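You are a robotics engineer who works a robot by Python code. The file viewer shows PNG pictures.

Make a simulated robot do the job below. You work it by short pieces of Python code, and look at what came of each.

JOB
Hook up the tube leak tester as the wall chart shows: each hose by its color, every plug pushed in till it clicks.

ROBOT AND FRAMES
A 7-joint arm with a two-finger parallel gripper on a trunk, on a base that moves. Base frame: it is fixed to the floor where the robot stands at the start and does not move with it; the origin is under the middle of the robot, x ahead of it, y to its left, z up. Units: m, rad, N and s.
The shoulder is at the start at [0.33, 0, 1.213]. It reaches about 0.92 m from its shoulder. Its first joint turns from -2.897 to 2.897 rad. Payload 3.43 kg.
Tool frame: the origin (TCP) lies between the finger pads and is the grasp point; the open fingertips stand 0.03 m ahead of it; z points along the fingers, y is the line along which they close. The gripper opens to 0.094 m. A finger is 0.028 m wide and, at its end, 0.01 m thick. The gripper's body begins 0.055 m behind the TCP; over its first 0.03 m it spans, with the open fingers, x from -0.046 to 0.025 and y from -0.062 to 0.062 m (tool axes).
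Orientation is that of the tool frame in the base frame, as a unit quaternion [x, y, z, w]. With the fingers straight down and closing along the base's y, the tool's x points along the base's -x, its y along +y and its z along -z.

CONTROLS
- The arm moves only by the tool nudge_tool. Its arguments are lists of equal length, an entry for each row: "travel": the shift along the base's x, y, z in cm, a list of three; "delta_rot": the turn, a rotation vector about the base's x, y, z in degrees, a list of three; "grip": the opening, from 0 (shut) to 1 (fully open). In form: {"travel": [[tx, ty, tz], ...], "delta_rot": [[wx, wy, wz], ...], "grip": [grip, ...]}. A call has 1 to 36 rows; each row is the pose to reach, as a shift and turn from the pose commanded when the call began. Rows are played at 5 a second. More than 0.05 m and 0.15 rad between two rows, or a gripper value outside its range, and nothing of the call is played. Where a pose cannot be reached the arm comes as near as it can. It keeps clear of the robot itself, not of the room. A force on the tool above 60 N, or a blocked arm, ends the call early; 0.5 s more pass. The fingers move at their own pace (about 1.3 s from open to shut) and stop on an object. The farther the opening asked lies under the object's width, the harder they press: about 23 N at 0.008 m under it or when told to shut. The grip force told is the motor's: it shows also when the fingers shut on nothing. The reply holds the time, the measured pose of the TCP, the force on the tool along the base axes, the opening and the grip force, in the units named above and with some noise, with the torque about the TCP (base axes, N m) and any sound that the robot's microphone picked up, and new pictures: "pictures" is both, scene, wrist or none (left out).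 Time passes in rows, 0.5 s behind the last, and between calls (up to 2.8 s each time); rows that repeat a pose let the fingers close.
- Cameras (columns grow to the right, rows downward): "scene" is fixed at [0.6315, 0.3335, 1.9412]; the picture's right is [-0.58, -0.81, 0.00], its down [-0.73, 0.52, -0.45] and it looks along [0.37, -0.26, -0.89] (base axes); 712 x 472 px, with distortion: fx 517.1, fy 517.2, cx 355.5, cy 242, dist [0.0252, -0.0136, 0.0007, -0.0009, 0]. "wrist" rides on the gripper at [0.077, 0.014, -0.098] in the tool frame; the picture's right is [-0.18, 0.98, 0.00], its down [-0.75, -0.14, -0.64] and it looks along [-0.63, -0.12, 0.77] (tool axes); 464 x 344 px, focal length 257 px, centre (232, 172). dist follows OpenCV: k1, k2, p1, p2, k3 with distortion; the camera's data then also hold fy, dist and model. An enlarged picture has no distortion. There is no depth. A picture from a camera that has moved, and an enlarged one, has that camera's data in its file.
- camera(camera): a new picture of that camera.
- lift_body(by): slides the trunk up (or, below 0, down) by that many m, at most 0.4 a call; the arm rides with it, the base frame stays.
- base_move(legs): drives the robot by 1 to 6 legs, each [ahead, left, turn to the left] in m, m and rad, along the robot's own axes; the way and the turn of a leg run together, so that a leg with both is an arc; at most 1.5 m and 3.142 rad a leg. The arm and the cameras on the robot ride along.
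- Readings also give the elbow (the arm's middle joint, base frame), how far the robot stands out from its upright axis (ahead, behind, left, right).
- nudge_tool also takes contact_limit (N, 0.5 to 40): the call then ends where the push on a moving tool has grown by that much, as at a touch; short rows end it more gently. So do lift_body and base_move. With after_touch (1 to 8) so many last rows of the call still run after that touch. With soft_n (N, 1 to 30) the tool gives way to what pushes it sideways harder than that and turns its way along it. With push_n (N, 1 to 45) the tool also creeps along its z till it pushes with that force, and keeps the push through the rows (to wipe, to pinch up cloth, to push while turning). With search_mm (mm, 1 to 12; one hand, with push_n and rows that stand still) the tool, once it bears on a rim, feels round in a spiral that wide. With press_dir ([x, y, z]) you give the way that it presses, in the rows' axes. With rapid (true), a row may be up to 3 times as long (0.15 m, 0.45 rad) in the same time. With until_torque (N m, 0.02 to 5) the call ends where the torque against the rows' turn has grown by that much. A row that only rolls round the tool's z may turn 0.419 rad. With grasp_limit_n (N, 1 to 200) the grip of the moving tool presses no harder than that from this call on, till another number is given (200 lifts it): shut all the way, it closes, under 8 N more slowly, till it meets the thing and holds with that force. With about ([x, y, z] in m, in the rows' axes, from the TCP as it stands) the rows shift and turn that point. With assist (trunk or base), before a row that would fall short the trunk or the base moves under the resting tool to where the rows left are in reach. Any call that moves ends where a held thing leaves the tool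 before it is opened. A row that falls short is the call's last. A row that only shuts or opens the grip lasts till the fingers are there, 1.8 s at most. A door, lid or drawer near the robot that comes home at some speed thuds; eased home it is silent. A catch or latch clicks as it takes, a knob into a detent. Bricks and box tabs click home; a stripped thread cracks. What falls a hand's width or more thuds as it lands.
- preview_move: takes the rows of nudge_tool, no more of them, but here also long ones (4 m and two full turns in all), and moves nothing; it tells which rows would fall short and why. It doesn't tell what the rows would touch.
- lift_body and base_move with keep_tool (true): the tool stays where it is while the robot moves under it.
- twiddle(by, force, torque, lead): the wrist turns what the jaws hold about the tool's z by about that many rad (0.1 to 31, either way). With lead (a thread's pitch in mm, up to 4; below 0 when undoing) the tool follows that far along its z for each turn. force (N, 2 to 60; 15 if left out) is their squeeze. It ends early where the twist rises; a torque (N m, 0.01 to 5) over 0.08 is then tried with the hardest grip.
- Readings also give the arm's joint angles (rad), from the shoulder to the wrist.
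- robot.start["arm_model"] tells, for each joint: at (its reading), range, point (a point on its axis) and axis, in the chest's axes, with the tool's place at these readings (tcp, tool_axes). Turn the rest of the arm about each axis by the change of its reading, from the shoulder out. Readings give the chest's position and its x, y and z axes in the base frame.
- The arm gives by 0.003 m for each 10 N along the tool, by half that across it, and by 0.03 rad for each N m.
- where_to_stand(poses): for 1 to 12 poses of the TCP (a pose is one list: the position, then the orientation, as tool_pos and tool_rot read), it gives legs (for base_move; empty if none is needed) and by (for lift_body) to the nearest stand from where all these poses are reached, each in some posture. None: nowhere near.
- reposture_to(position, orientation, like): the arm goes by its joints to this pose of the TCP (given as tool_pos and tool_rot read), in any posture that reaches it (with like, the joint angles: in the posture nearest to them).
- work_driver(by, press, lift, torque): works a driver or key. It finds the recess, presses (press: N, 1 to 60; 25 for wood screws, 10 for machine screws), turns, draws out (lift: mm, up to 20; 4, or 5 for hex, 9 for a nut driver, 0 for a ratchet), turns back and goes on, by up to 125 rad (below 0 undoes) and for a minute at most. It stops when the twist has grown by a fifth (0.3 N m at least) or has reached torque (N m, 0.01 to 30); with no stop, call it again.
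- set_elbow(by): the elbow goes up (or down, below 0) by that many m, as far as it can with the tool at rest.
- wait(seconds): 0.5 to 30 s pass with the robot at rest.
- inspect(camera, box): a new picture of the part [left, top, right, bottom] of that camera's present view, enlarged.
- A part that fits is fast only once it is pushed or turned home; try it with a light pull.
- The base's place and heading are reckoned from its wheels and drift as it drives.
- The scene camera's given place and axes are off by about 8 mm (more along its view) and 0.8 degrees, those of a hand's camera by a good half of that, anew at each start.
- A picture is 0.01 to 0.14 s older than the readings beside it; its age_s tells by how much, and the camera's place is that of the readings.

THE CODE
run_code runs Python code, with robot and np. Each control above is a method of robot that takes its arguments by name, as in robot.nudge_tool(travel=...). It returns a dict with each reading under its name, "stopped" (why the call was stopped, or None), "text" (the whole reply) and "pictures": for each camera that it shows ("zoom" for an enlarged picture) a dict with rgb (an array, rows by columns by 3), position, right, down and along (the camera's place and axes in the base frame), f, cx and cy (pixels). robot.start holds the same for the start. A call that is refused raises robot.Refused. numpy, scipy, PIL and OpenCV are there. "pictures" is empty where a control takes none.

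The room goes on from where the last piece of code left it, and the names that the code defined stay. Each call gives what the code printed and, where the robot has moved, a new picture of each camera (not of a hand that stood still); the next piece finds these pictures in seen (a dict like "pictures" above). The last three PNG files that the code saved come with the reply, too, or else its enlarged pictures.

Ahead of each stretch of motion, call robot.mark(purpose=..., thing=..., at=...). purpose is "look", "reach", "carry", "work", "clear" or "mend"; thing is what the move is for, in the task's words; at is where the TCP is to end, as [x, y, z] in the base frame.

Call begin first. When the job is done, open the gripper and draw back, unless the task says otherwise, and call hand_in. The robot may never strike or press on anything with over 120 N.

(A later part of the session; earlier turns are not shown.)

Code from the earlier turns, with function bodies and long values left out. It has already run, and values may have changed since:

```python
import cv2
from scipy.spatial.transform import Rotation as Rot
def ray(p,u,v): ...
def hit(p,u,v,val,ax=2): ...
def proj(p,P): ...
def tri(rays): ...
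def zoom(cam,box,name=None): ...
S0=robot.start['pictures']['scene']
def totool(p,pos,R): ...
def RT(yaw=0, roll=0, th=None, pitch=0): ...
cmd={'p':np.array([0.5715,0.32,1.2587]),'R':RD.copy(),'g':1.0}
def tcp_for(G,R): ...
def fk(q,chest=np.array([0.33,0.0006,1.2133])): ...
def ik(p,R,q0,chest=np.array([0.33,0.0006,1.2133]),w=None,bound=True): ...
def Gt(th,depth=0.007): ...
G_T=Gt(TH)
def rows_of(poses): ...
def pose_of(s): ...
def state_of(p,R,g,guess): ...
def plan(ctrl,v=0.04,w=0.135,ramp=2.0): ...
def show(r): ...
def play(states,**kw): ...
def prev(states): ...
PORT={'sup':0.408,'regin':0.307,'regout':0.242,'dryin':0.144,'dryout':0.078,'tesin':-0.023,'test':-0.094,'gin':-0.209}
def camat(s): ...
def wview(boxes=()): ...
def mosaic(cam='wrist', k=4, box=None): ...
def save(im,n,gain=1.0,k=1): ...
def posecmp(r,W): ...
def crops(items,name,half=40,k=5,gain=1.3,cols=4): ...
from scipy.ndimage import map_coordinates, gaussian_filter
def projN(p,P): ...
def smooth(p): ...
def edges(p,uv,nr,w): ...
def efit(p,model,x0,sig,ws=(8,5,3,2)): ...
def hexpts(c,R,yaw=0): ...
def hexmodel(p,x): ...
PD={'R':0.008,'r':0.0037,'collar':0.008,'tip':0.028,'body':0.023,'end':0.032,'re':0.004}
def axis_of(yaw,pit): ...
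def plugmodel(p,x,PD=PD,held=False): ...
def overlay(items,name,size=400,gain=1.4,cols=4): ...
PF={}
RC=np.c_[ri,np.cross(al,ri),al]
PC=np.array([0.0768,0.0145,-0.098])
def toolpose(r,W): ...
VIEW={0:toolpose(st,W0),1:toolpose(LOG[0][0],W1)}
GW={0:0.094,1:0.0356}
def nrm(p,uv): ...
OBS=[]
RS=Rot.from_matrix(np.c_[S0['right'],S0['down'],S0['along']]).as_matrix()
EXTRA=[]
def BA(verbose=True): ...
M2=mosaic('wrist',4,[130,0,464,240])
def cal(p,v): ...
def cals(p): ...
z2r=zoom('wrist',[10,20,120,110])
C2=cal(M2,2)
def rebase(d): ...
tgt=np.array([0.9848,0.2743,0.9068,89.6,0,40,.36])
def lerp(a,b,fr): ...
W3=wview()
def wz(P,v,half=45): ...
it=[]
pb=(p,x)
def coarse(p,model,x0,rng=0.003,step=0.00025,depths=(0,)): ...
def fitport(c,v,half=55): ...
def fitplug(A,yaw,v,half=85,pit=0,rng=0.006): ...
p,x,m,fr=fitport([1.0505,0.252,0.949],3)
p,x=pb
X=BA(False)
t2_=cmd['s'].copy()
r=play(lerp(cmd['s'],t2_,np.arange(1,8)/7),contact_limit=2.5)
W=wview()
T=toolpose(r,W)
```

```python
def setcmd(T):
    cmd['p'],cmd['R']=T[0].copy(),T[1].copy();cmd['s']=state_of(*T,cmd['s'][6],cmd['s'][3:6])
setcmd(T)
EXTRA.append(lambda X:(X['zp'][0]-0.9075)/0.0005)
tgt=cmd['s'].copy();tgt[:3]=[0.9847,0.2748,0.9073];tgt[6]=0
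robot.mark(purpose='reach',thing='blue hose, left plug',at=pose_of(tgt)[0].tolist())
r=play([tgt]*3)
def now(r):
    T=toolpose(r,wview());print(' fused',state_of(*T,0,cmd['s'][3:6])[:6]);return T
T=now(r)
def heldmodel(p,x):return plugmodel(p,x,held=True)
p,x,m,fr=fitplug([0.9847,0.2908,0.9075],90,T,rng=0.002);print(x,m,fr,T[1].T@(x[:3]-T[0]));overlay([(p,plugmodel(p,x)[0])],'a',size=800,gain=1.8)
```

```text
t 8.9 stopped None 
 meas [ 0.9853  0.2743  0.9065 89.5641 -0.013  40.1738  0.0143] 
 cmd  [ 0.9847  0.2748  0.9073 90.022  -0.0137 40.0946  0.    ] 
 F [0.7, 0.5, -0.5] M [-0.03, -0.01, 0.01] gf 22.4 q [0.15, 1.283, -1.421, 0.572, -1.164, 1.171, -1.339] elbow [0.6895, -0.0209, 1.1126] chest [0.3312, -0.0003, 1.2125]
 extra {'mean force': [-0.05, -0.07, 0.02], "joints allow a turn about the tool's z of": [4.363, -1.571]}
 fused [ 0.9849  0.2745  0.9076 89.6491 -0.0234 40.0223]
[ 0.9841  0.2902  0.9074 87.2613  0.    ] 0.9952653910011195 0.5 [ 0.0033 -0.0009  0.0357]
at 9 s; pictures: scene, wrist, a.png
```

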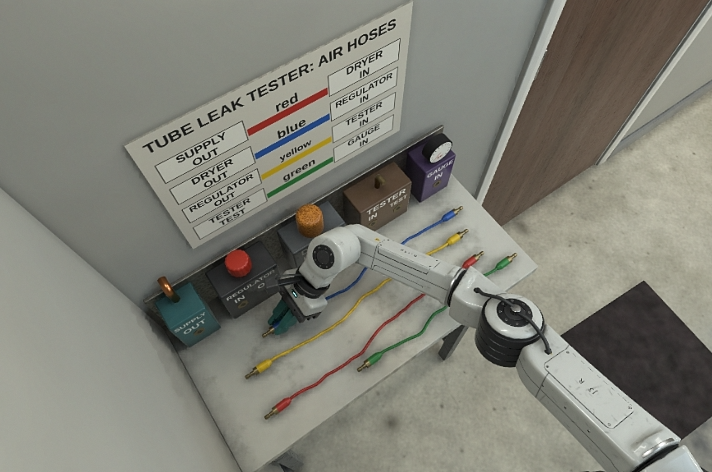

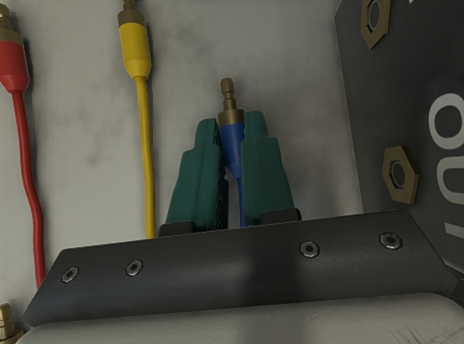

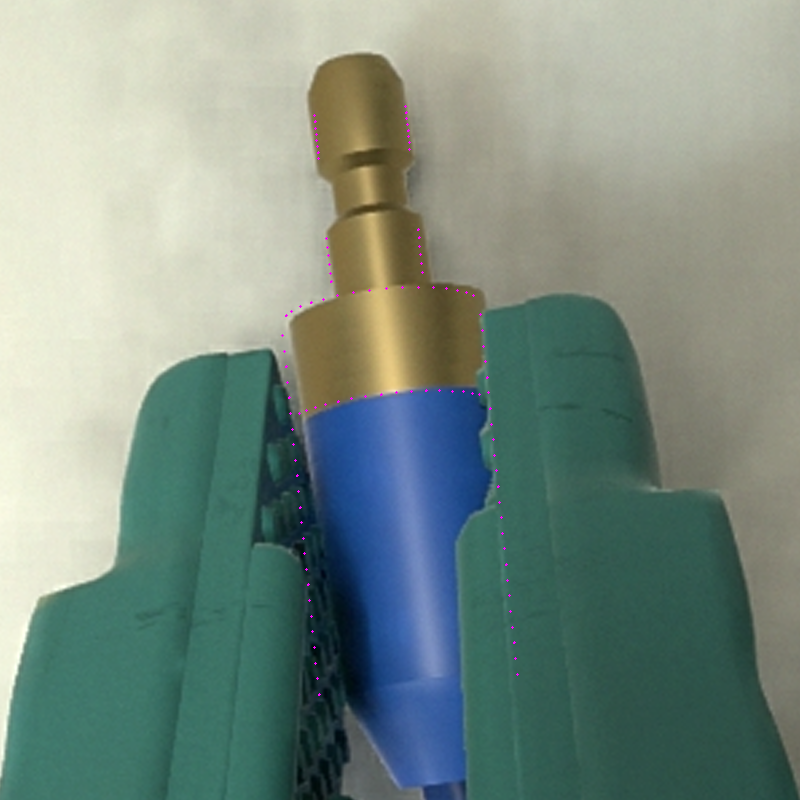

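```python
X=BA(False);print(X['zp'],X['port'],X['wp'],X['wr'],X['regin'])
GF=pose_of([0,0,0,0,0,40,0])[:2]
HBOX=[185,66,275,133]
def heldpic():return cal(zoom('wrist',HBOX),GF)
HD=np.array([0.008,0.0038,0.008,0.028,0.0026,0.0145,0.0195])
def heldmodel(p,x):
    d=HD if len(x)==5 else x[5:]
    R0,r0,col,tip,rt,g0,g1=d
    A=np.array(x[:3]);a=axis_of(x[3],x[4]);c=p['position']-A;ca=c@a;e1=c-ca*a;D=np.linalg.norm(e1);e1/=D;e2=np.cross(a,e1)
    U=[];N=[]
    def add(P,T):
        u=projN(p,P);d=projN(p,P+1e-4*T)-u;d/=np.linalg.norm(d,axis=1)[:,None];U.append(u);N.append(np.c_[d[:,1],-d[:,0]])
    for R,s0,s1,n,sgs in [(r0,0.0105,0.014,8,(1,-1)),(r0,0.0205,0.0245,10,(1,-1)),(R0,-0.008,0.007,14,(-1,))]:
        s=np.linspace(s0,s1,n)[:,None];cs=R/D
        for sg in sgs:add(A+s*a+R*(cs*e1+sg*np.sqrt(1-cs*cs)*e2),np.tile(a,(n,1)))
    for R,s,n,l0,l1 in [(R0,0,24,-1.3,0.8),(R0,col,24,-1.35,1.0),(rt,tip,14,-1,1)]:
        t=np.linspace(l0,l1,n)[:,None];add(A+s*a+R*(np.cos(t)*e1+np.sin(t)*e2),-np.sin(t)*e1+np.cos(t)*e2)
    return np.vstack(U),np.vstack(N)
H0=heldpic()
x0=coarse(H0,heldmodel,[0.016,0,0,0,0],0.002,0.0002)
x,m,fr=efit(H0,heldmodel,np.r_[x0,HD],[.003,.003,.00001,2,.01]+[.001]*7,ws=(8,6,4,3,2));print(x*1000,m,fr)
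HD=x[5:];HX0=x[:5]
overlay([(H0,heldmodel(H0,x)[0])],'a',size=800,gain=1.5)
```

```text
[0.9074] [1.0499 0.9497] [ 0.0015 -0.0009 -0.0005] [ 0.0002  0.0038 -0.0003] [0.3164]
[ 15.5634  -0.0336   0.0012 -54.4213  -0.0526   8.0386   3.9895   8.082   28.1156   2.9592  14.5     19.5   ] 0.20979379053540415 0.9714285714285714
at 9 s; pictures: a.png
```

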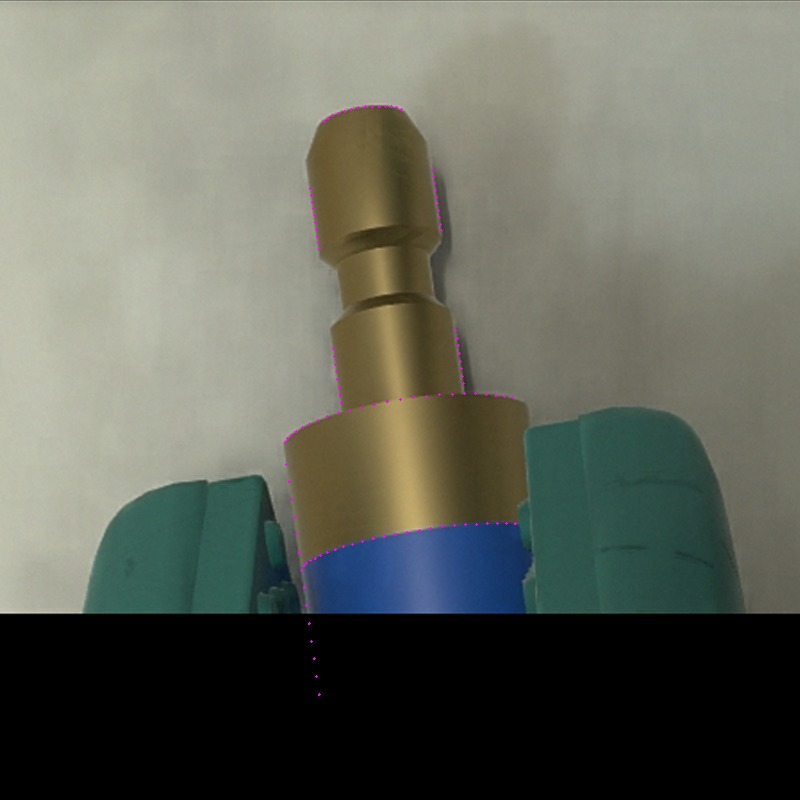

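```python
PD['r']=0.004;PD['body']=0.022
tgt=np.array([0.9985,0.3166,0.9495,0,0,40,0])
robot.mark(purpose='carry',thing='blue hose, left plug to REGULATOR IN',at=pose_of(tgt)[0].tolist())
r=play(plan([[0.983,0.276,0.945,85,0,40,0],[0.985,0.3166,0.9495,8,0,40,0],tgt]))
def held(name=None):
    H=heldpic();x0=coarse(H,heldmodel,[0.016,0,0,0,0],0.004,0.0002)
    mod=lambda p,y:heldmodel(p,np.array([y[0],y[1],y[2]+y[0]*np.tan(np.radians(y[4])),y[3],y[4]]))
    x0[:3]=hit(H,*projN(H,x0[:3])[0],0.0)
    y,m,fr=efit(H,mod,x0,[.003,.001,.0001,2,3],ws=(8,6,4,3,2,2))
    A=np.array([y[0],y[1],y[2]+y[0]*np.tan(np.radians(y[4]))]);tip=A+HD[3]*axis_of(y[3],y[4])
    print(' held A',A*1000,'yaw,pitch',y[3:],'tip',tip*1000,'fit',round(m,2),round(fr,2));return tip,y,(H,mod(H,y)[0])
def check(r,n):
    T=now(r);tip,y,ov=held()
    p,x,m,fr=fitport([1.0503,X[n][0],0.9493],T)
    Rg=T[1]@GF[1].T;tw=T[0]+T[1]@G_T+Rg@tip
    print(' port',x[:3],round(m,2),round(fr,2),' on x=1.0503:',hit(p,*projN(p,x[:3])[0],1.0503,0),'\n tip',tw,'port-tip mm',(x[:3]-tw)*1000,'axis',Rg@axis_of(*y[3:]))
    overlay([ov,(p,hexmodel(p,x)[0])],'a',size=450,gain=1.5);return T,x[:3],tw,p
T,pc,tw,pp=check(r,'regin')
```

```text
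t 11.9 stopped None 
 meas [ 0.999   0.3159  0.9503 -0.3232  0.1172 39.8778  0.0143] 
 cmd  [ 0.9985  0.3166  0.9495  0.      0.     40.      0.    ] 
 F [0.4, 0.7, -0.9] M [0.0, -0.01, 0.07] gf 22.5 q [-0.005, 1.616, -1.796, 1.026, -2.075, 1.089, 1.239] elbow [0.7063, 0.0381, 1.2216] chest [0.3312, -0.0003, 1.2126]
 extra {"joints allow a turn about the tool's z of": [2.094, -4.189]}
 fused [ 0.9989  0.3165  0.9495 -0.0774  0.1328 39.8484]
 held A [15.4299  0.1943 -0.0612] yaw,pitch [ 0.5816 -0.1283] tip [43.544   0.4797 -0.1242] fit 0.25 0.98
 port [1.0511 0.3157 0.9478] 0.25 1.0  on x=1.0503: [1.0503 0.3156 0.9496] 
 tip [1.0425 0.3169 0.9493] port-tip mm [ 8.5832 -1.1415 -1.5279] axis [ 0.9999  0.0088 -0.0049]
at 13 s; pictures: scene, wrist, a.png
```

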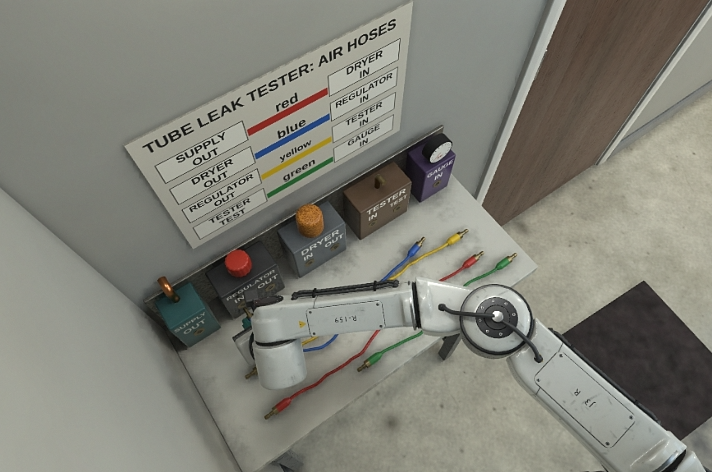

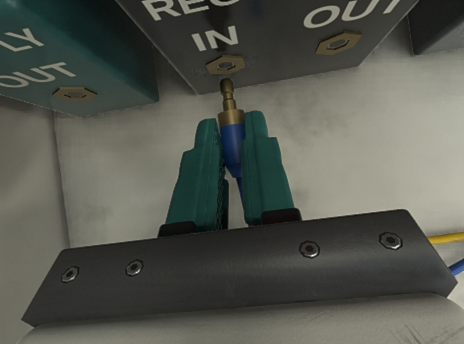

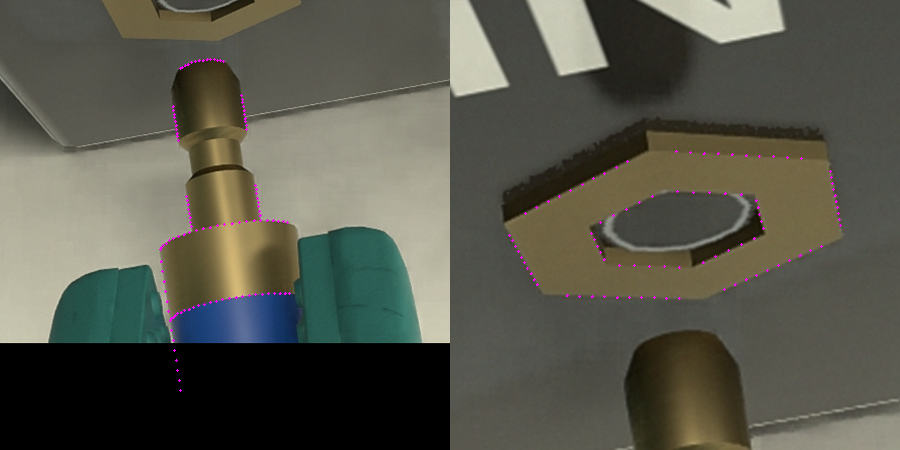

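```python
def addview(r,names):
    v=max(k for k in VIEW)+1;VIEW[v]=toolpose(r,wview());GW[v]=r['gripper_width'];it=[]
    for n in names:
        p,x,m,fr=fitport([1.0503,X[n][0],0.9493],v);print(n,x[:3],round(m,2),round(fr,2));it.append((p,hexmodel(p,x)[0]))
        if fr>0.75:OBS.append((v,n,nrm(p,projN(p,x[:3])[0]),0.7/p['f']))
    return v,it
v,it=addview(r,['regin','regout','sup']);overlay(it,'a');X=BA(1);print(X['vp',v])
```

```text
regin [1.0511 0.3157 0.9479] 0.23 1.0
regout [1.0504 0.2513 0.9486] 0.23 0.99
sup [1.0516 0.4145 0.9479] 0.23 1.0
wp [ 0.0015 -0.0008 -0.0007] +- [0.0005 0.0002 0.0006]
wr [-0.      0.0043  0.0002] +- [0.0016 0.0017 0.0015]
sp [-0.0042 -0.0048  0.0016] +- [0.0023 0.0022 0.0022]
sr [0.0112 0.0051 0.0046] +- [0.0022 0.0023 0.0018]
zp [0.9073] +- [0.0004]
port [1.0498 0.9497] +- [0.0005 0.0006]
pyaw [0.0056] +- [0.0021]
fing [0.0136 0.0008 0.0299] +- [0.0001 0.0002 0.0004]
rL [0.8456 0.3669] +- [0.0004 0.0004]
yL [0.9322 0.3593] +- [0.0004 0.0004]
bL [0.9849 0.2902] +- [0.0003 0.0004]
gL [0.816  0.1708] +- [0.0005 0.0006]
bR [ 0.9821 -0.1871] +- [0.0011 0.0012]
yR [ 0.9297 -0.1581] +- [0.001  0.0011]
rR [ 0.8665 -0.1501] +- [0.001  0.0011]
gR [ 0.8219 -0.2065] +- [0.001  0.0013]
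sup [0.4141] +- [0.0005]
regin [0.3161] +- [0.0004]
regout [0.2519] +- [0.0004]
dryin [0.1559] +- [0.0006]
dryout [0.0914] +- [0.0007]
tesin [-0.0074] +- [0.0008]
test [-0.0756] +- [0.0009]
gin [-0.1869] +- [0.0011]
rms 0.40688349180979033 [(0, (-1, 1, 0), array([ 0.3, -2.1]))]
[-0.0001  0.0004  0.0005]
at 13 s; pictures: a.png
```

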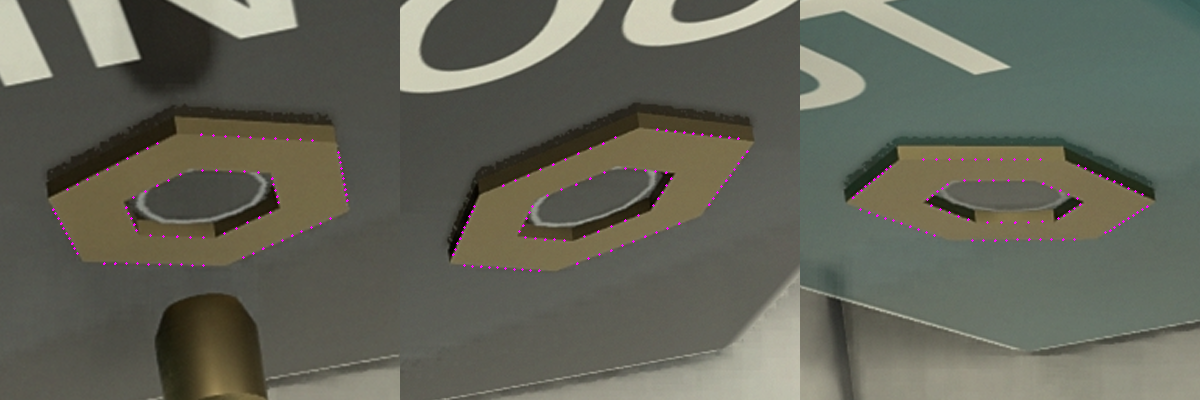

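```python
s0=cmd['s'].copy();s0[:3]+=[0,-0.0012,-0.0004]
def fwd(s,dx,dz=0,g=None):
    t=np.array(s,float).copy();t[0]+=dx;t[2]+=dz
    if g is not None:t[6]=g
    return t
robot.mark(purpose='work',thing='push blue plug into REGULATOR IN',at=pose_of(fwd(s0,0.029))[0].tolist())
r=play([fwd(s0,d/1000) for d in [2,5,8,10,12,14,16,18,20,22,24,26,28]],contact_limit=10)
print(r['text'])
T=now(r);tip,y,ov=held();save(zoom('wrist',[170,50,290,140]),'a',1.6,2)
```

```text
t 16.0 stopped stopped in row 13: the force on the tool changed by as much as was asked; the commanded pose now lies on the row's line, as far along as the tool got 
 meas [ 1.0234  0.3152  0.9497 -0.3231  0.1168 39.731   0.0143] 
 cmd  [ 1.0234  0.3152  0.9497 -0.3231  0.1168 39.731   0.    ] 
 F [-1.3, 0.4, 1.0] M [-0.01, -0.03, 0.01] gf 23.5 q [-0.038, 1.592, -1.777, 0.892, -2.049, 1.054, 1.138] elbow [0.6999, 0.05, 1.2131] chest [0.3312, -0.0003, 1.2126]
 extra {"joints allow a turn about the tool's z of": [1.92, -4.189], 'stopped in row 13': "the force on the tool changed by as much as was asked; the commanded pose now lies on the row's line, as far along as the tool got"}
clock: 16.0
tool_pos: [1.0137, 0.3152, 0.9747]
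tool_rot: [0.941, -0.003, 0.34, 0.0]
wrist_force: [-1.3, 0.4, 1.0]
moment: [-0.01, -0.03, 0.01]
gripper_width: 0.0143
gripper_force: 23.5
joint angles: [-0.038, 1.592, -1.777, 0.892, -2.049, 1.054, 1.138]
elbow: [0.6999, 0.05, 1.2131]
joints allow a turn about the tool's z of: [1.92, -4.189]
trunk travel left (down, up): [-0.408, 0.202]
robot x, y, heading: [-0.0006, -0.0015, -0.002]
stands out: [1.043, 0.45, 0.363, 0.291]
chest position: [0.3312, -0.0003, 1.2126]
chest axes: [[1.0, -0.0001, -0.0002], [0.0001, 1.0, -0.0001], [0.0002, 0.0001, 1.0]]
stopped in row 13: the force on the tool changed by as much as was asked; the commanded pose now lies on the row's line, as far along as the tool got
 fused [ 1.0229  0.3154  0.9495 -0.2813  0.059  39.6921]
 held A [15.3759  0.2062  0.0265] yaw,pitch [0.467  0.1229] tip [43.4905  0.4354  0.0869] fit 0.27 0.83
at 16 s; pictures: scene, wrist, a.png
```

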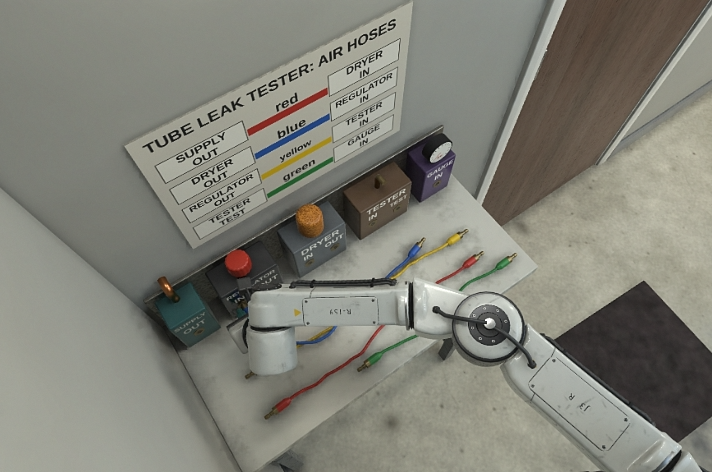

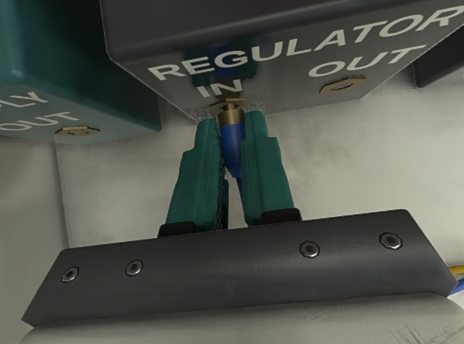

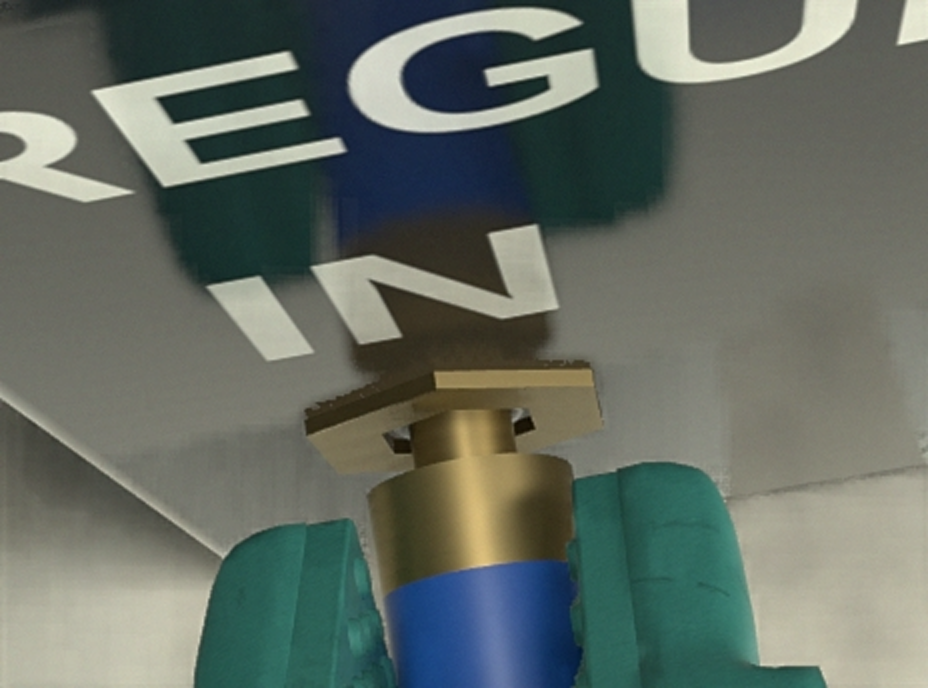

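```python
setcmd(T);s0=cmd['s'].copy()
r=play([fwd(s0,d/1000,-0.0001*d) for d in [2,4,5.5,7,8.5,10,11]],contact_limit=30)
T=now(r);tip,y,ov=held();save(zoom('wrist',[170,50,290,140]),'a',1.6,2)
```

```text
t 17.6 stopped None 
 meas [ 1.0299  0.3156  0.9493 -0.509  -0.0612 39.4082  0.0142] 
 cmd  [ 1.0339  0.3154  0.9484 -0.2813  0.059  39.6921  0.    ] 
 F [-16.1, -3.7, 3.5] M [-0.07, 0.21, -0.07] gf 23.1 q [-0.056, 1.583, -1.768, 0.841, -2.039, 1.047, 1.103] elbow [0.6985, 0.0573, 1.2107] chest [0.3305, 0.0, 1.2133]
 extra {"joints allow a turn about the tool's z of": [1.92, -4.014], 'heard': 'snap'}
 fused [ 1.0292  0.316   0.95   -0.4137 -0.1814 39.3673]
 held A [15.1212  0.1377 -0.3456] yaw,pitch [-0.9196 -1.2771] tip [43.2262 -0.3134 -0.9722] fit 0.54 0.68
at 18 s; pictures: scene, wrist, a.png
```

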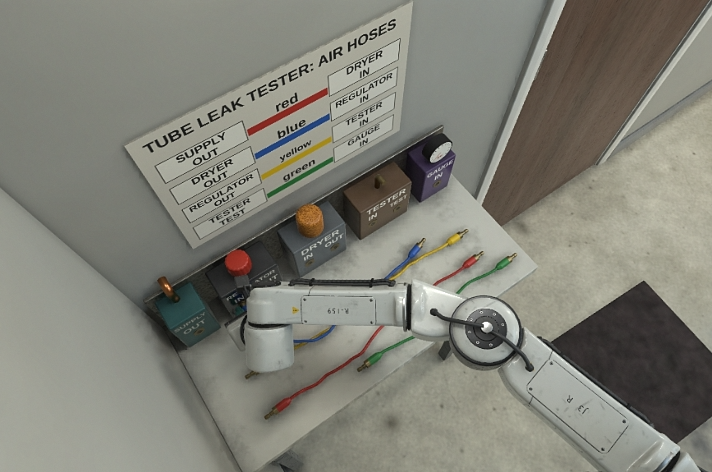

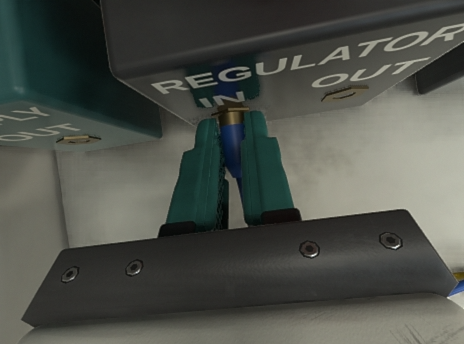

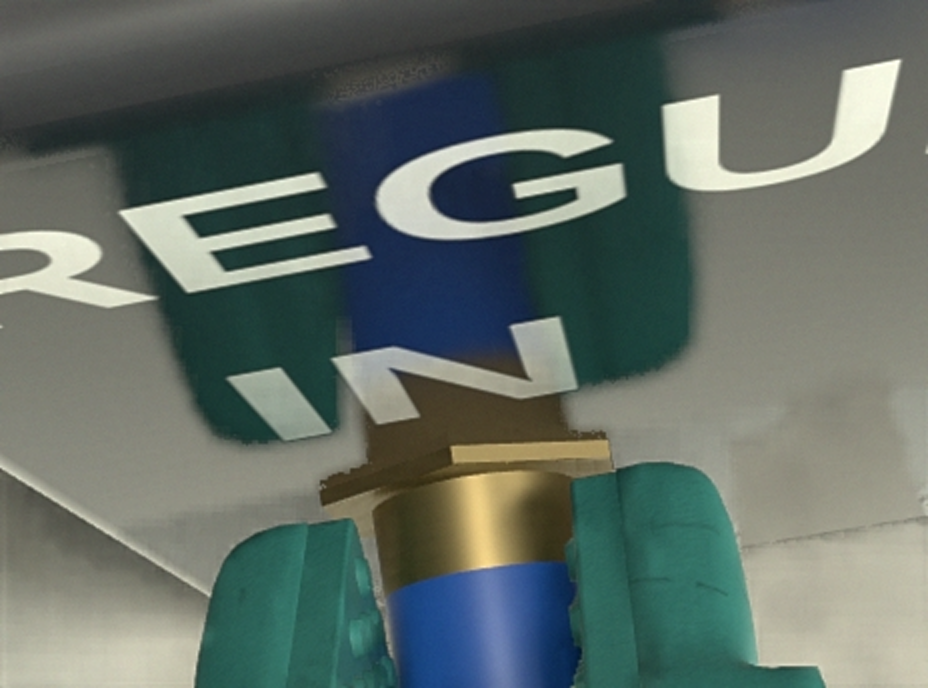

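```python
s1=np.array([1.0268,0.3156,0.9496,-0.3,0,39.7,0])
robot.mark(purpose='work',thing='light pull on blue plug in REGULATOR IN',at=pose_of(s1)[0].tolist())
r=play(lerp(cmd['s'],s1,[.6,1]))
T=now(r);save(zoom('wrist',[170,50,290,140]),'a',1.6,2)
zb=zoom('scene',[360,215,540,335],'b')
```

```text
t 18.4 stopped None 
 meas [ 1.0299  0.3153  0.9491 -0.2155  0.0782 39.8779  0.0142] 
 cmd  [ 1.0268  0.3156  0.9496 -0.3     0.     39.7     0.    ] 
 F [1.9, 1.8, -0.7] M [0.04, 0.06, 0.06] gf 23.2 q [-0.045, 1.585, -1.772, 0.864, -2.047, 1.042, 1.117] elbow [0.6985, 0.0527, 1.2105] chest [0.3299, 0.0001, 1.2133]
 extra {"joints allow a turn about the tool's z of": [1.92, -4.189]}
 fused [ 1.0283  0.3155  0.9495 -0.1059  0.1372 39.8635]
at 19 s; pictures: scene, wrist, a.png, b.png
```

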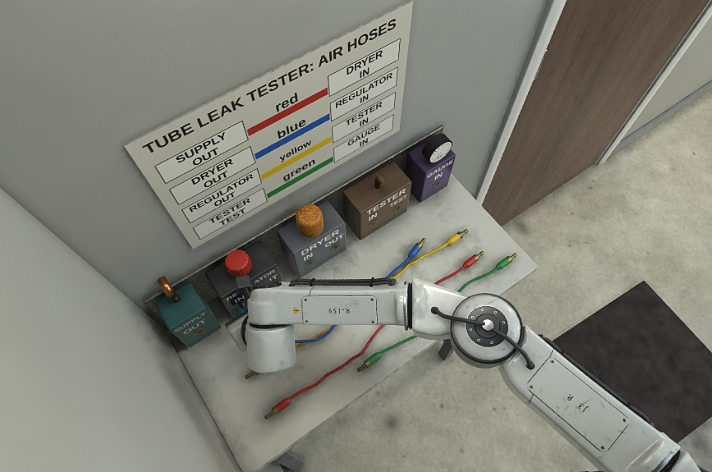

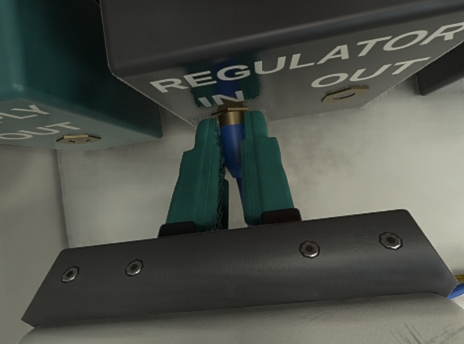

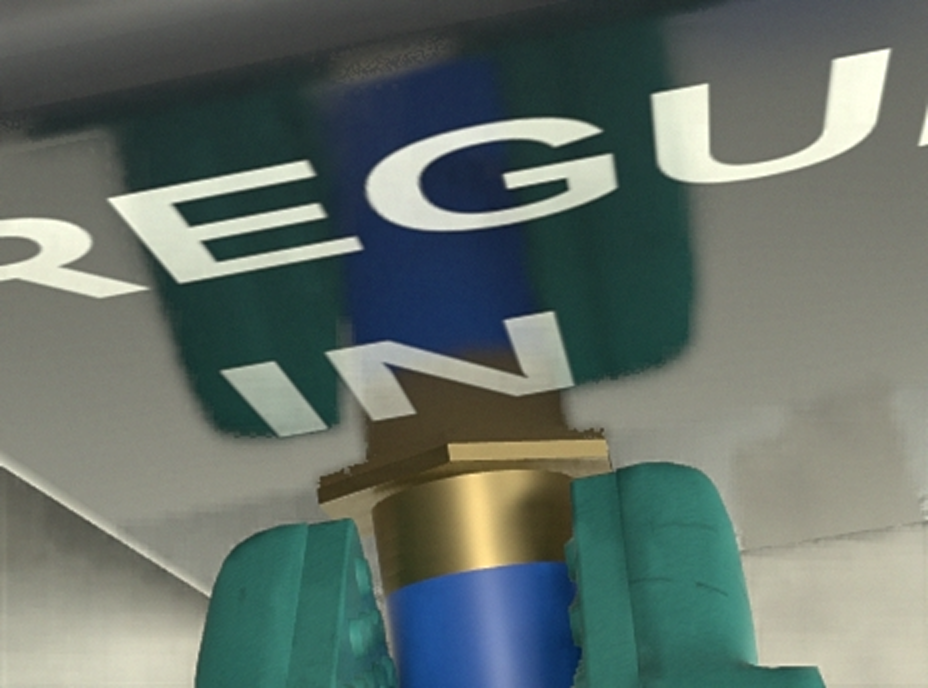

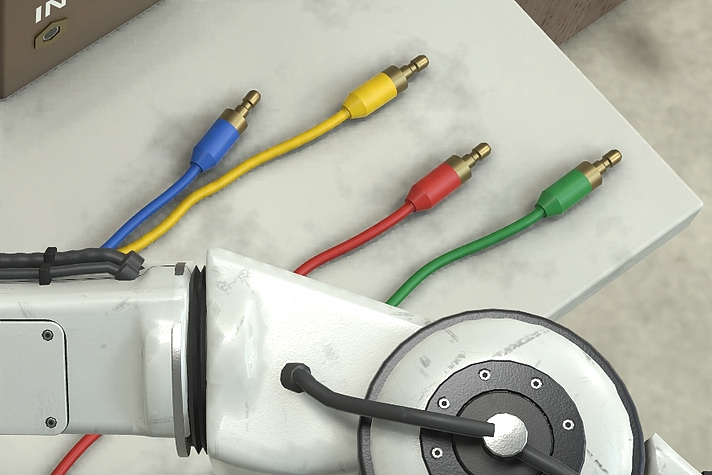

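```python
r=play([fwd(cmd['s'],-0.0016)])
T=now(r);save(zoom('wrist',[170,50,290,140]),'a',1.6,1)
def sfit(A,yaw,name='b'):
    u,v=proj(cals(S0),A);p=cals(zoom('scene',[u-59,v-39,u+59,v+39]))
    best=None
    for dy in (-8,0,8):
        x0=coarse(p,plugmodel,np.r_[A,yaw+dy,0],0.005,0.0004);x,m,fr=efit(p,plugmodel,x0,[.005,.005,.003,8,.01],ws=(6,4,3,2))
        if best is None or fr>best[2]:best=(x,m,fr)
    x,m,fr=best;x[:3]=hit(p,*projN(p,x[:3])[0],0.9075);print('scene plug',x,round(m,2),round(fr,2))
    im=p['rgb'].copy()
    for q in plugmodel(p,x)[0]:cv2.circle(im,(int(q[0]),int(q[1])),1,(255,0,255),-1)
    save(im,name);return x,p
cb=cals(zb);a=hit(cb,258,93,.9075);b=hit(cb,197,168,.9075);print(a,b,np.degrees(np.arctan2(*(a-b)[1::-1])))
x,p=sfit(a+(b-a)*28/60,np.degrees(np.arctan2(*(a-b)[1::-1])))
for uv in [(190,203),(215,185),(245,167),(290,145),(345,114)]:print(hit(cb,*uv,0.9025))
```

```text
t 18.9 stopped None 
 meas [ 1.028   0.3141  0.9483  0.0107  0.3622 40.2404  0.0142] 
 cmd  [ 1.0252  0.3156  0.9496 -0.3     0.     39.7     0.    ] 
 F [5.6, 2.8, 0.8] M [0.09, -0.09, 0.16] gf 22.6 q [-0.044, 1.587, -1.775, 0.873, -2.053, 1.037, 1.126] elbow [0.7007, 0.0516, 1.2126] chest [0.3298, 0.0, 1.2133]
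 extra {"joints allow a turn about the tool's z of": [1.92, -4.189]}
 fused [ 1.0284  0.3158  0.9495  0.0165  0.2931 40.2785]
[ 0.9681 -0.0947  0.9075] [ 0.9512 -0.0379  0.9075] -73.40103313948872
scene plug [  0.9604  -0.0671   0.9075 -73.5713   0.    ] 0.14 0.99
[ 0.9381 -0.0233  0.9025]
[ 0.9387 -0.0414  0.9025]
[ 0.9377 -0.0619  0.9025]
[ 0.9338 -0.0909  0.9025]
[ 0.9309 -0.1285  0.9025]
at 19 s; pictures: scene, wrist, a.png, b.png
```

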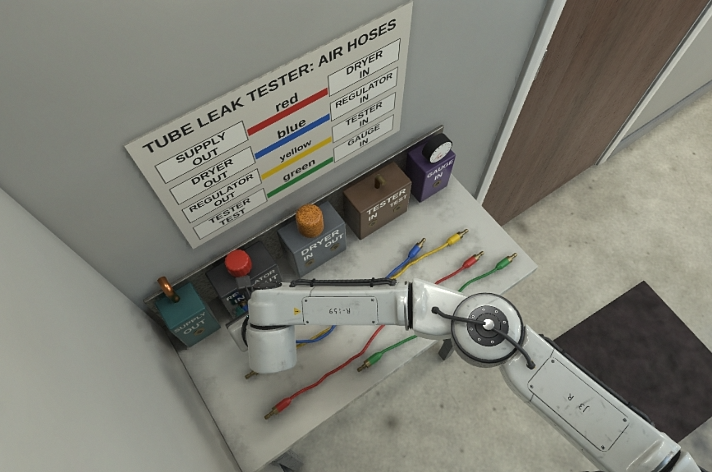

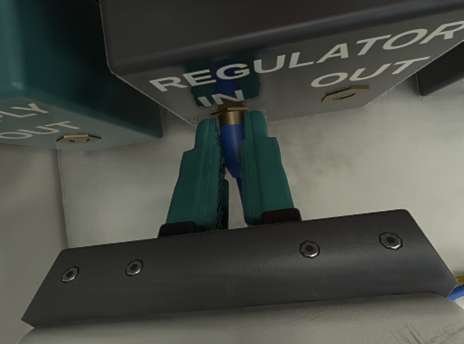

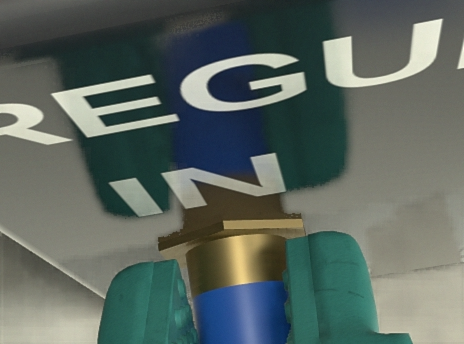

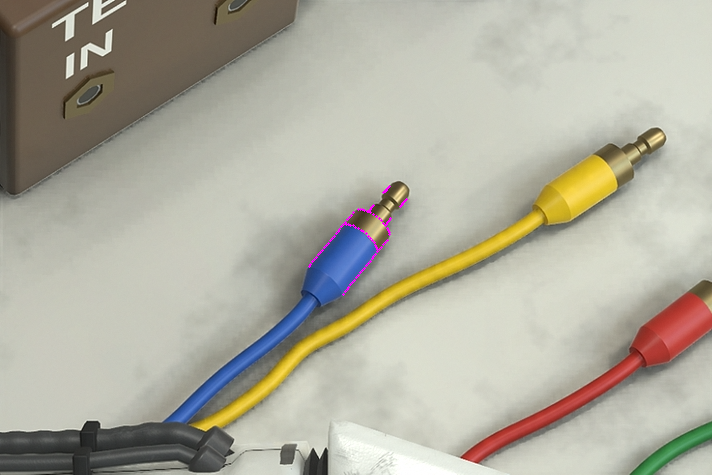

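```python
def release(thing,g=.36,x=1.0283):
    s=cmd['s'].copy();s[0]=x;s2=s.copy();s2[6]=g
    robot.mark(purpose='clear',thing=thing,at=pose_of(s)[0].tolist())
    return play([s,s2])
def Gof(x,lat=0,dz=0,back=0.016):
    a=axis_of(x[3],0);return np.r_[x[:2],0.9075]-back*a+lat*np.array([-a[1],a[0],0])+[0,0,dz]
r=release('blue hose, left plug')
xb=x.copy()
tgt=np.r_[Gof(xb,0.007,0.035),xb[3],0,40,.36]
robot.mark(purpose='reach',thing='blue hose, right plug',at=pose_of(np.r_[Gof(xb,0.007),tgt[3:]])[0].tolist())
S_=plan([[1.0,0.3156,0.99,0,0,40,.36],[0.97,0.15,1.0,-40,0,40,.36],np.r_[Gof(xb,0.007,0.075),tgt[3:]],tgt]);print(len(S_))
r=play(S_);T=now(r)
p,x,m,fr=fitplug(xb[:3],xb[3],T);print(x,m,fr,hit(p,*projN(p,x[:3])[0],0.9075));save(p,'a',1.4,2)
zoom('scene',[150,230,420,430],'b')
```

```text
t 20.3 stopped None 
 meas [ 1.0293  0.3148  0.9487 -0.6949 -0.2348 39.9872  0.0344] 
 cmd  [ 1.0283  0.3156  0.9496 -0.3     0.     39.7     0.36  ] 
 F [-1.0, 0.5, -0.4] M [-0.01, 0.0, 0.01] gf 0.1 q [-0.052, 1.585, -1.775, 0.852, -2.051, 1.045, 1.117] elbow [0.7001, 0.0571, 1.2102] chest [0.3296, -0.0001, 1.2134]
 extra {"joints allow a turn about the tool's z of": [1.92, -4.189]}
13
t 23.5 stopped None 
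 meas [  0.9617  -0.0504   0.9438 -73.5593   0.2268  40.1389   0.0344] 
 cmd  [  0.9626  -0.0498   0.9425 -73.5713   0.      40.       0.36  ] 
 F [-0.1, 0.8, -0.3] M [0.0, 0.01, 0.0] gf 0.1 q [0.417, 1.658, -1.887, 1.117, -1.997, 1.614, 2.011] elbow [0.6808, -0.1215, 1.2334] chest [0.3296, -0.0003, 1.2134]
 extra {"joints allow a turn about the tool's z of": [1.047, -5.061]}
 fused [  0.9619  -0.0502   0.9434 -73.578    0.1253  40.1771]
[  0.9597  -0.0668   0.9036 -73.9209   0.    ] 0.2407201318052768 1.0 [ 0.9594 -0.0663  0.9075]
at 24 s; pictures: scene, wrist, a.png, b.png
```

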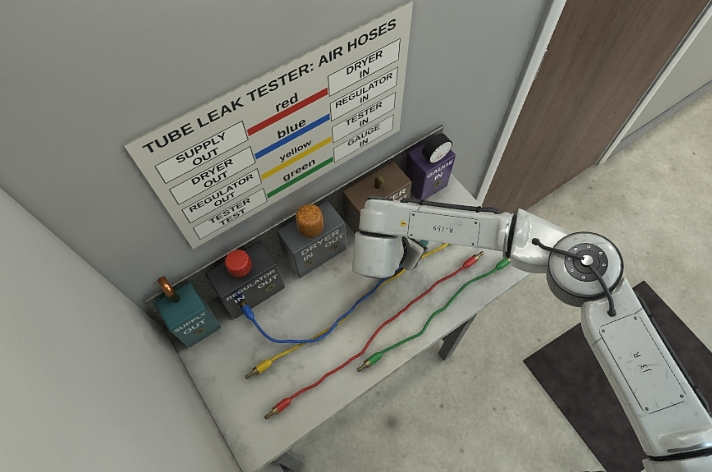

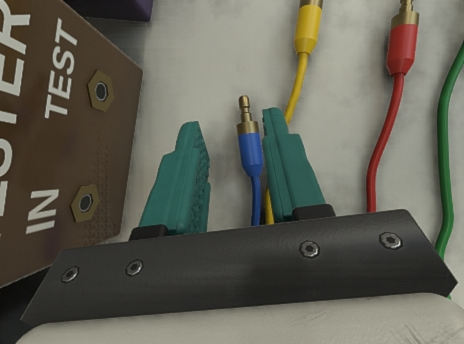

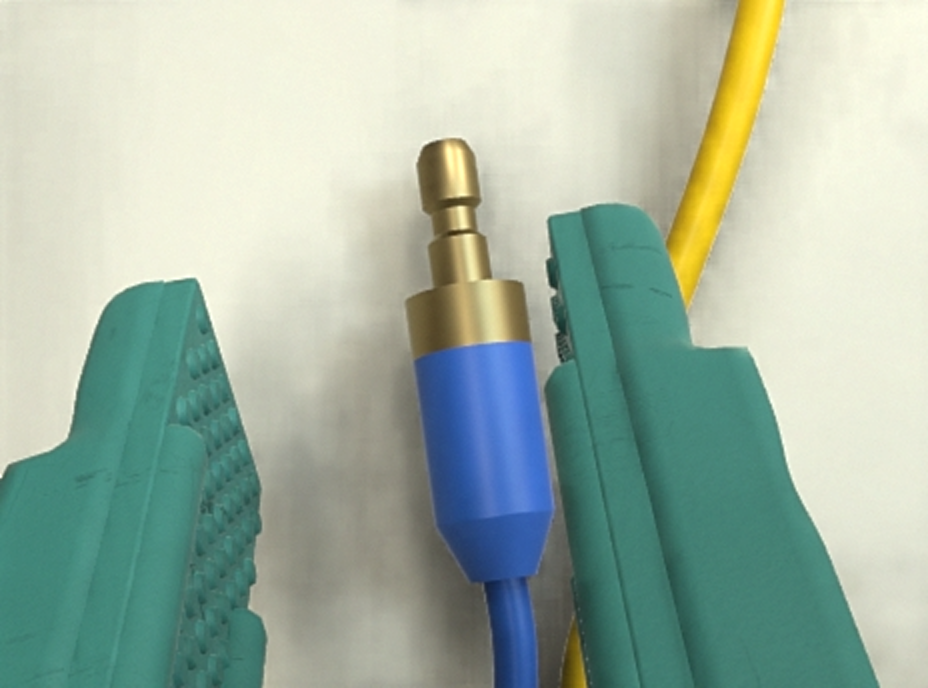

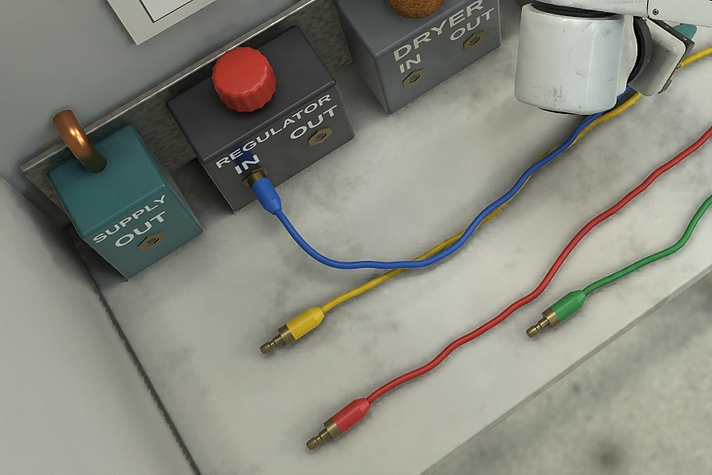

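```python
v,it=addview(r,['tesin','test']);X=BA(False);print({n:X[n] for n in PORT},X['port'],X['pyaw'],X['vp',v])
xb=np.r_[hit(p,*projN(p,x[:3])[0],0.9075),-73.8,0]
def S(G,yaw,g,roll=0):return np.r_[G,yaw,roll,40,g]
robot.mark(purpose='reach',thing='blue hose, right plug',at=pose_of(S(Gof(xb,0.008),xb[3],0))[0].tolist())
r=play([S(Gof(xb,l,dz),xb[3],g) for l,dz,g in [(.0065,.026,.36),(.0065,.015,.36),(.0065,.008,.36),(.007,.0062,.3),(.008,.0062,.24),(.009,.0058,.24),(.009,.0045,.24),(.009,.002,.24),(.009,0,.24)]])
T=now(r)
p,x,m,fr=fitplug(Gof(xb,0.006,0,0),xb[3],T);print(x,m,fr,hit(p,*projN(p,x[:3])[0],0.9075));save(p,'a',1.4,2)
```

```text
tesin [ 1.049  -0.0067  0.9485] 0.24 0.97
test [ 1.0482 -0.0755  0.9487] 0.25 0.96
{'sup': array([0.414]), 'regin': array([0.316]), 'regout': array([0.2519]), 'dryin': array([0.156]), 'dryout': array([0.0915]), 'tesin': array([-0.0072]), 'test': array([-0.0753]), 'gin': array([-0.1866])} [1.0496 0.9497] [0.0067] [ 0.0002 -0.0001  0.    ]
t 26.0 stopped None 
 meas [  0.9641  -0.0516   0.9073 -73.9786   0.0143  40.2618   0.0222] 
 cmd  [  0.9635  -0.0484   0.9075 -73.8      0.      40.       0.24  ] 
 F [0.2, 0.3, 0.3] M [-0.03, -0.01, -0.01] gf 0.1 q [0.391, 1.599, -1.911, 1.065, -2.025, 1.578, 2.026] elbow [0.6879, -0.1101, 1.2125] chest [0.3296, -0.0002, 1.2134]
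 extra {"joints allow a turn about the tool's z of": [1.047, -5.061]}
 fused [  0.9642  -0.0498   0.908  -73.933   -0.0315  40.1814]
[  0.9653  -0.0627   0.9076 -72.6314  -0.    ] 0.44984365325376885 0.8411214953271028 [ 0.9653 -0.0627  0.9075]
at 26 s; pictures: scene, wrist, a.png
```

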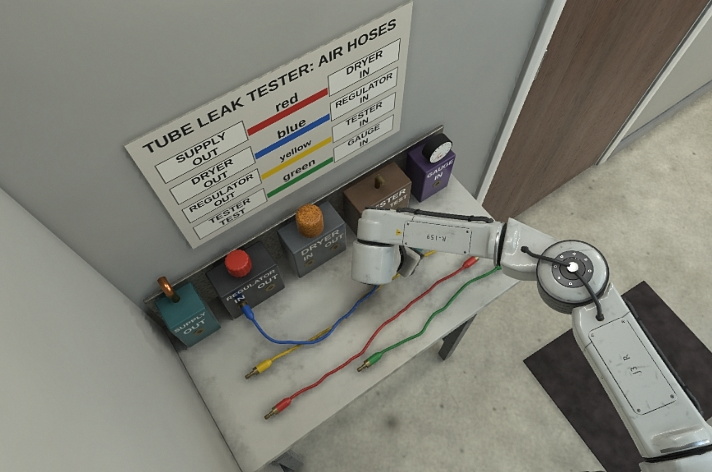

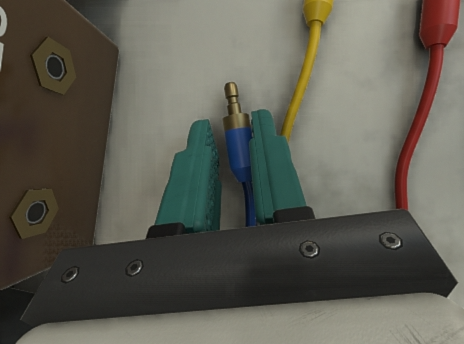

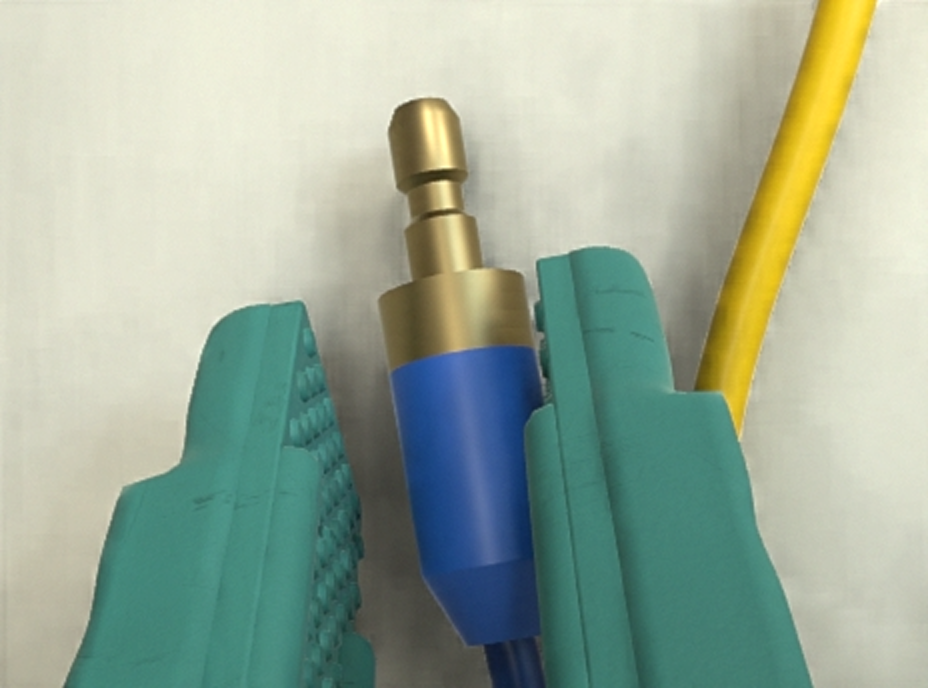

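```python
a=axis_of(-73.8,0);l=np.array([-a[1],a[0],0])
s=cmd['s'].copy();s[:3]+=-0.003*a-0.0012*l+[0,0,-0.0004];s2=s.copy();s2[6]=0
r=play([s,s2]);T=now(r);tip,y,ov=held();overlay([ov],'a')
```

```text
t 26.9 stopped None 
 meas [  0.9613  -0.0483   0.9067 -74.1293   0.0696  40.2695   0.0147] 
 cmd  [  0.9616  -0.0459   0.9071 -73.8      0.      40.       0.    ] 
 F [-1.0, -1.0, 1.3] M [-0.08, 0.03, 0.01] gf 23.4 q [0.389, 1.599, -1.911, 1.068, -2.025, 1.581, 2.03] elbow [0.6846, -0.107, 1.2125] chest [0.3295, -0.0002, 1.2134]
 extra {"joints allow a turn about the tool's z of": [1.047, -5.061]}
 fused [  0.9619  -0.0473   0.9076 -74.0266  -0.0744  40.3002]
 held A [13.6465  0.073  -0.0123] yaw,pitch [ 0.0798 -0.0016] tip [41.7621  0.1122 -0.0131] fit 0.29 0.94
at 27 s; pictures: scene, wrist, a.png
```

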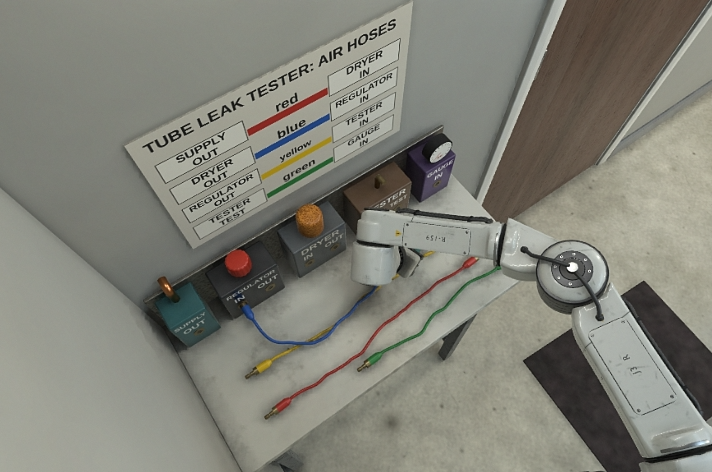

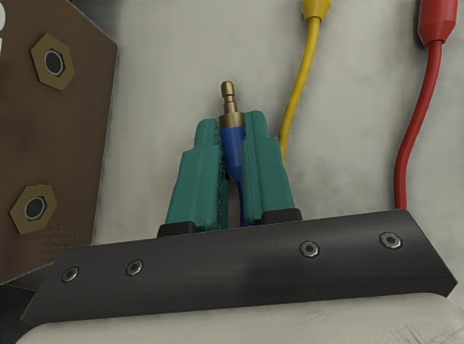

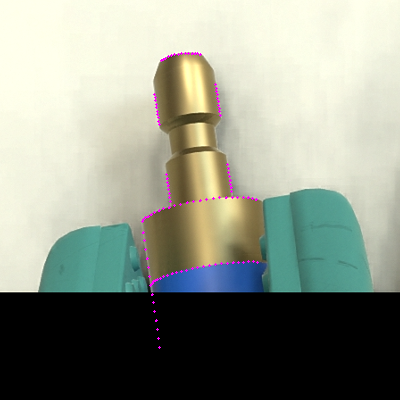

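```python
def portpos(n):return np.array([X['port'][0]+X['pyaw'][0]*(X[n][0]-0.2),X[n][0],0.9494])
def check(r,n):
    T=now(r);tip,y,ov=held();P=portpos(n)
    p,x,m,fr=fitport(P,T)
    Rg=T[1]@GF[1].T;tw=T[0]+T[1]@G_T+Rg@tip;ph=hit(p,*projN(p,x[:3])[0],0.9494,2)
    print(' port',x[:3],round(m,2),round(fr,2),' on z:',ph,' BA',P,'\n tip',tw,'port-tip mm',(ph-tw)*1000,'axis',Rg@axis_of(*y[3:]))
    overlay([ov,(p,hexmodel(p,x)[0])],'a',size=450,gain=1.5);return T,ph,tw,p
tgt=S(portpos('dryout')-[tip[0]+0.008,0,0],-0.2,0)
robot.mark(purpose='carry',thing='blue hose, right plug to DRYER OUT',at=pose_of(tgt)[0].tolist())
c0=cmd['s'].copy()
r=play(plan([S(c0[:3]+[0,0.005,0.04],-70,0),S([0.98,tgt[1]-0.005,0.9494],-10,0),tgt]))
T,ph,tw,pp=check(r,'dryout')
```

```text
t 29.8 stopped None 
 meas [ 1.      0.0902  0.9497 -0.47    0.0507 40.3872  0.0147] 
 cmd  [ 0.9991  0.0915  0.9494 -0.2     0.     40.      0.    ] 
 F [-1.0, -0.8, 0.1] M [0.0, -0.05, 0.01] gf 23.0 q [0.524, 1.695, -1.855, 1.433, -2.073, 0.927, 1.185] elbow [0.6676, -0.1531, 1.2464] chest [0.3296, -0.0003, 1.2134]
 extra {"joints allow a turn about the tool's z of": [2.618, -4.363]}
 fused [ 0.9996  0.0913  0.9495 -0.2574  0.0455 40.3998]
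 held A [13.6036 -0.0539 -0.0156] yaw,pitch [-0.2113  0.0106] tip [41.719  -0.1576 -0.0104] fit 0.25 1.0
 port [1.0488 0.0917 0.9483] 0.24 1.0  on z: [1.0483 0.0916 0.9494]  BA [1.0488 0.0915 0.9494] 
 tip [1.0413 0.0909 0.9497] port-tip mm [ 7.019   0.6937 -0.3324] axis [ 0.9999 -0.0082  0.0072]
at 30 s; pictures: scene, wrist, a.png
```

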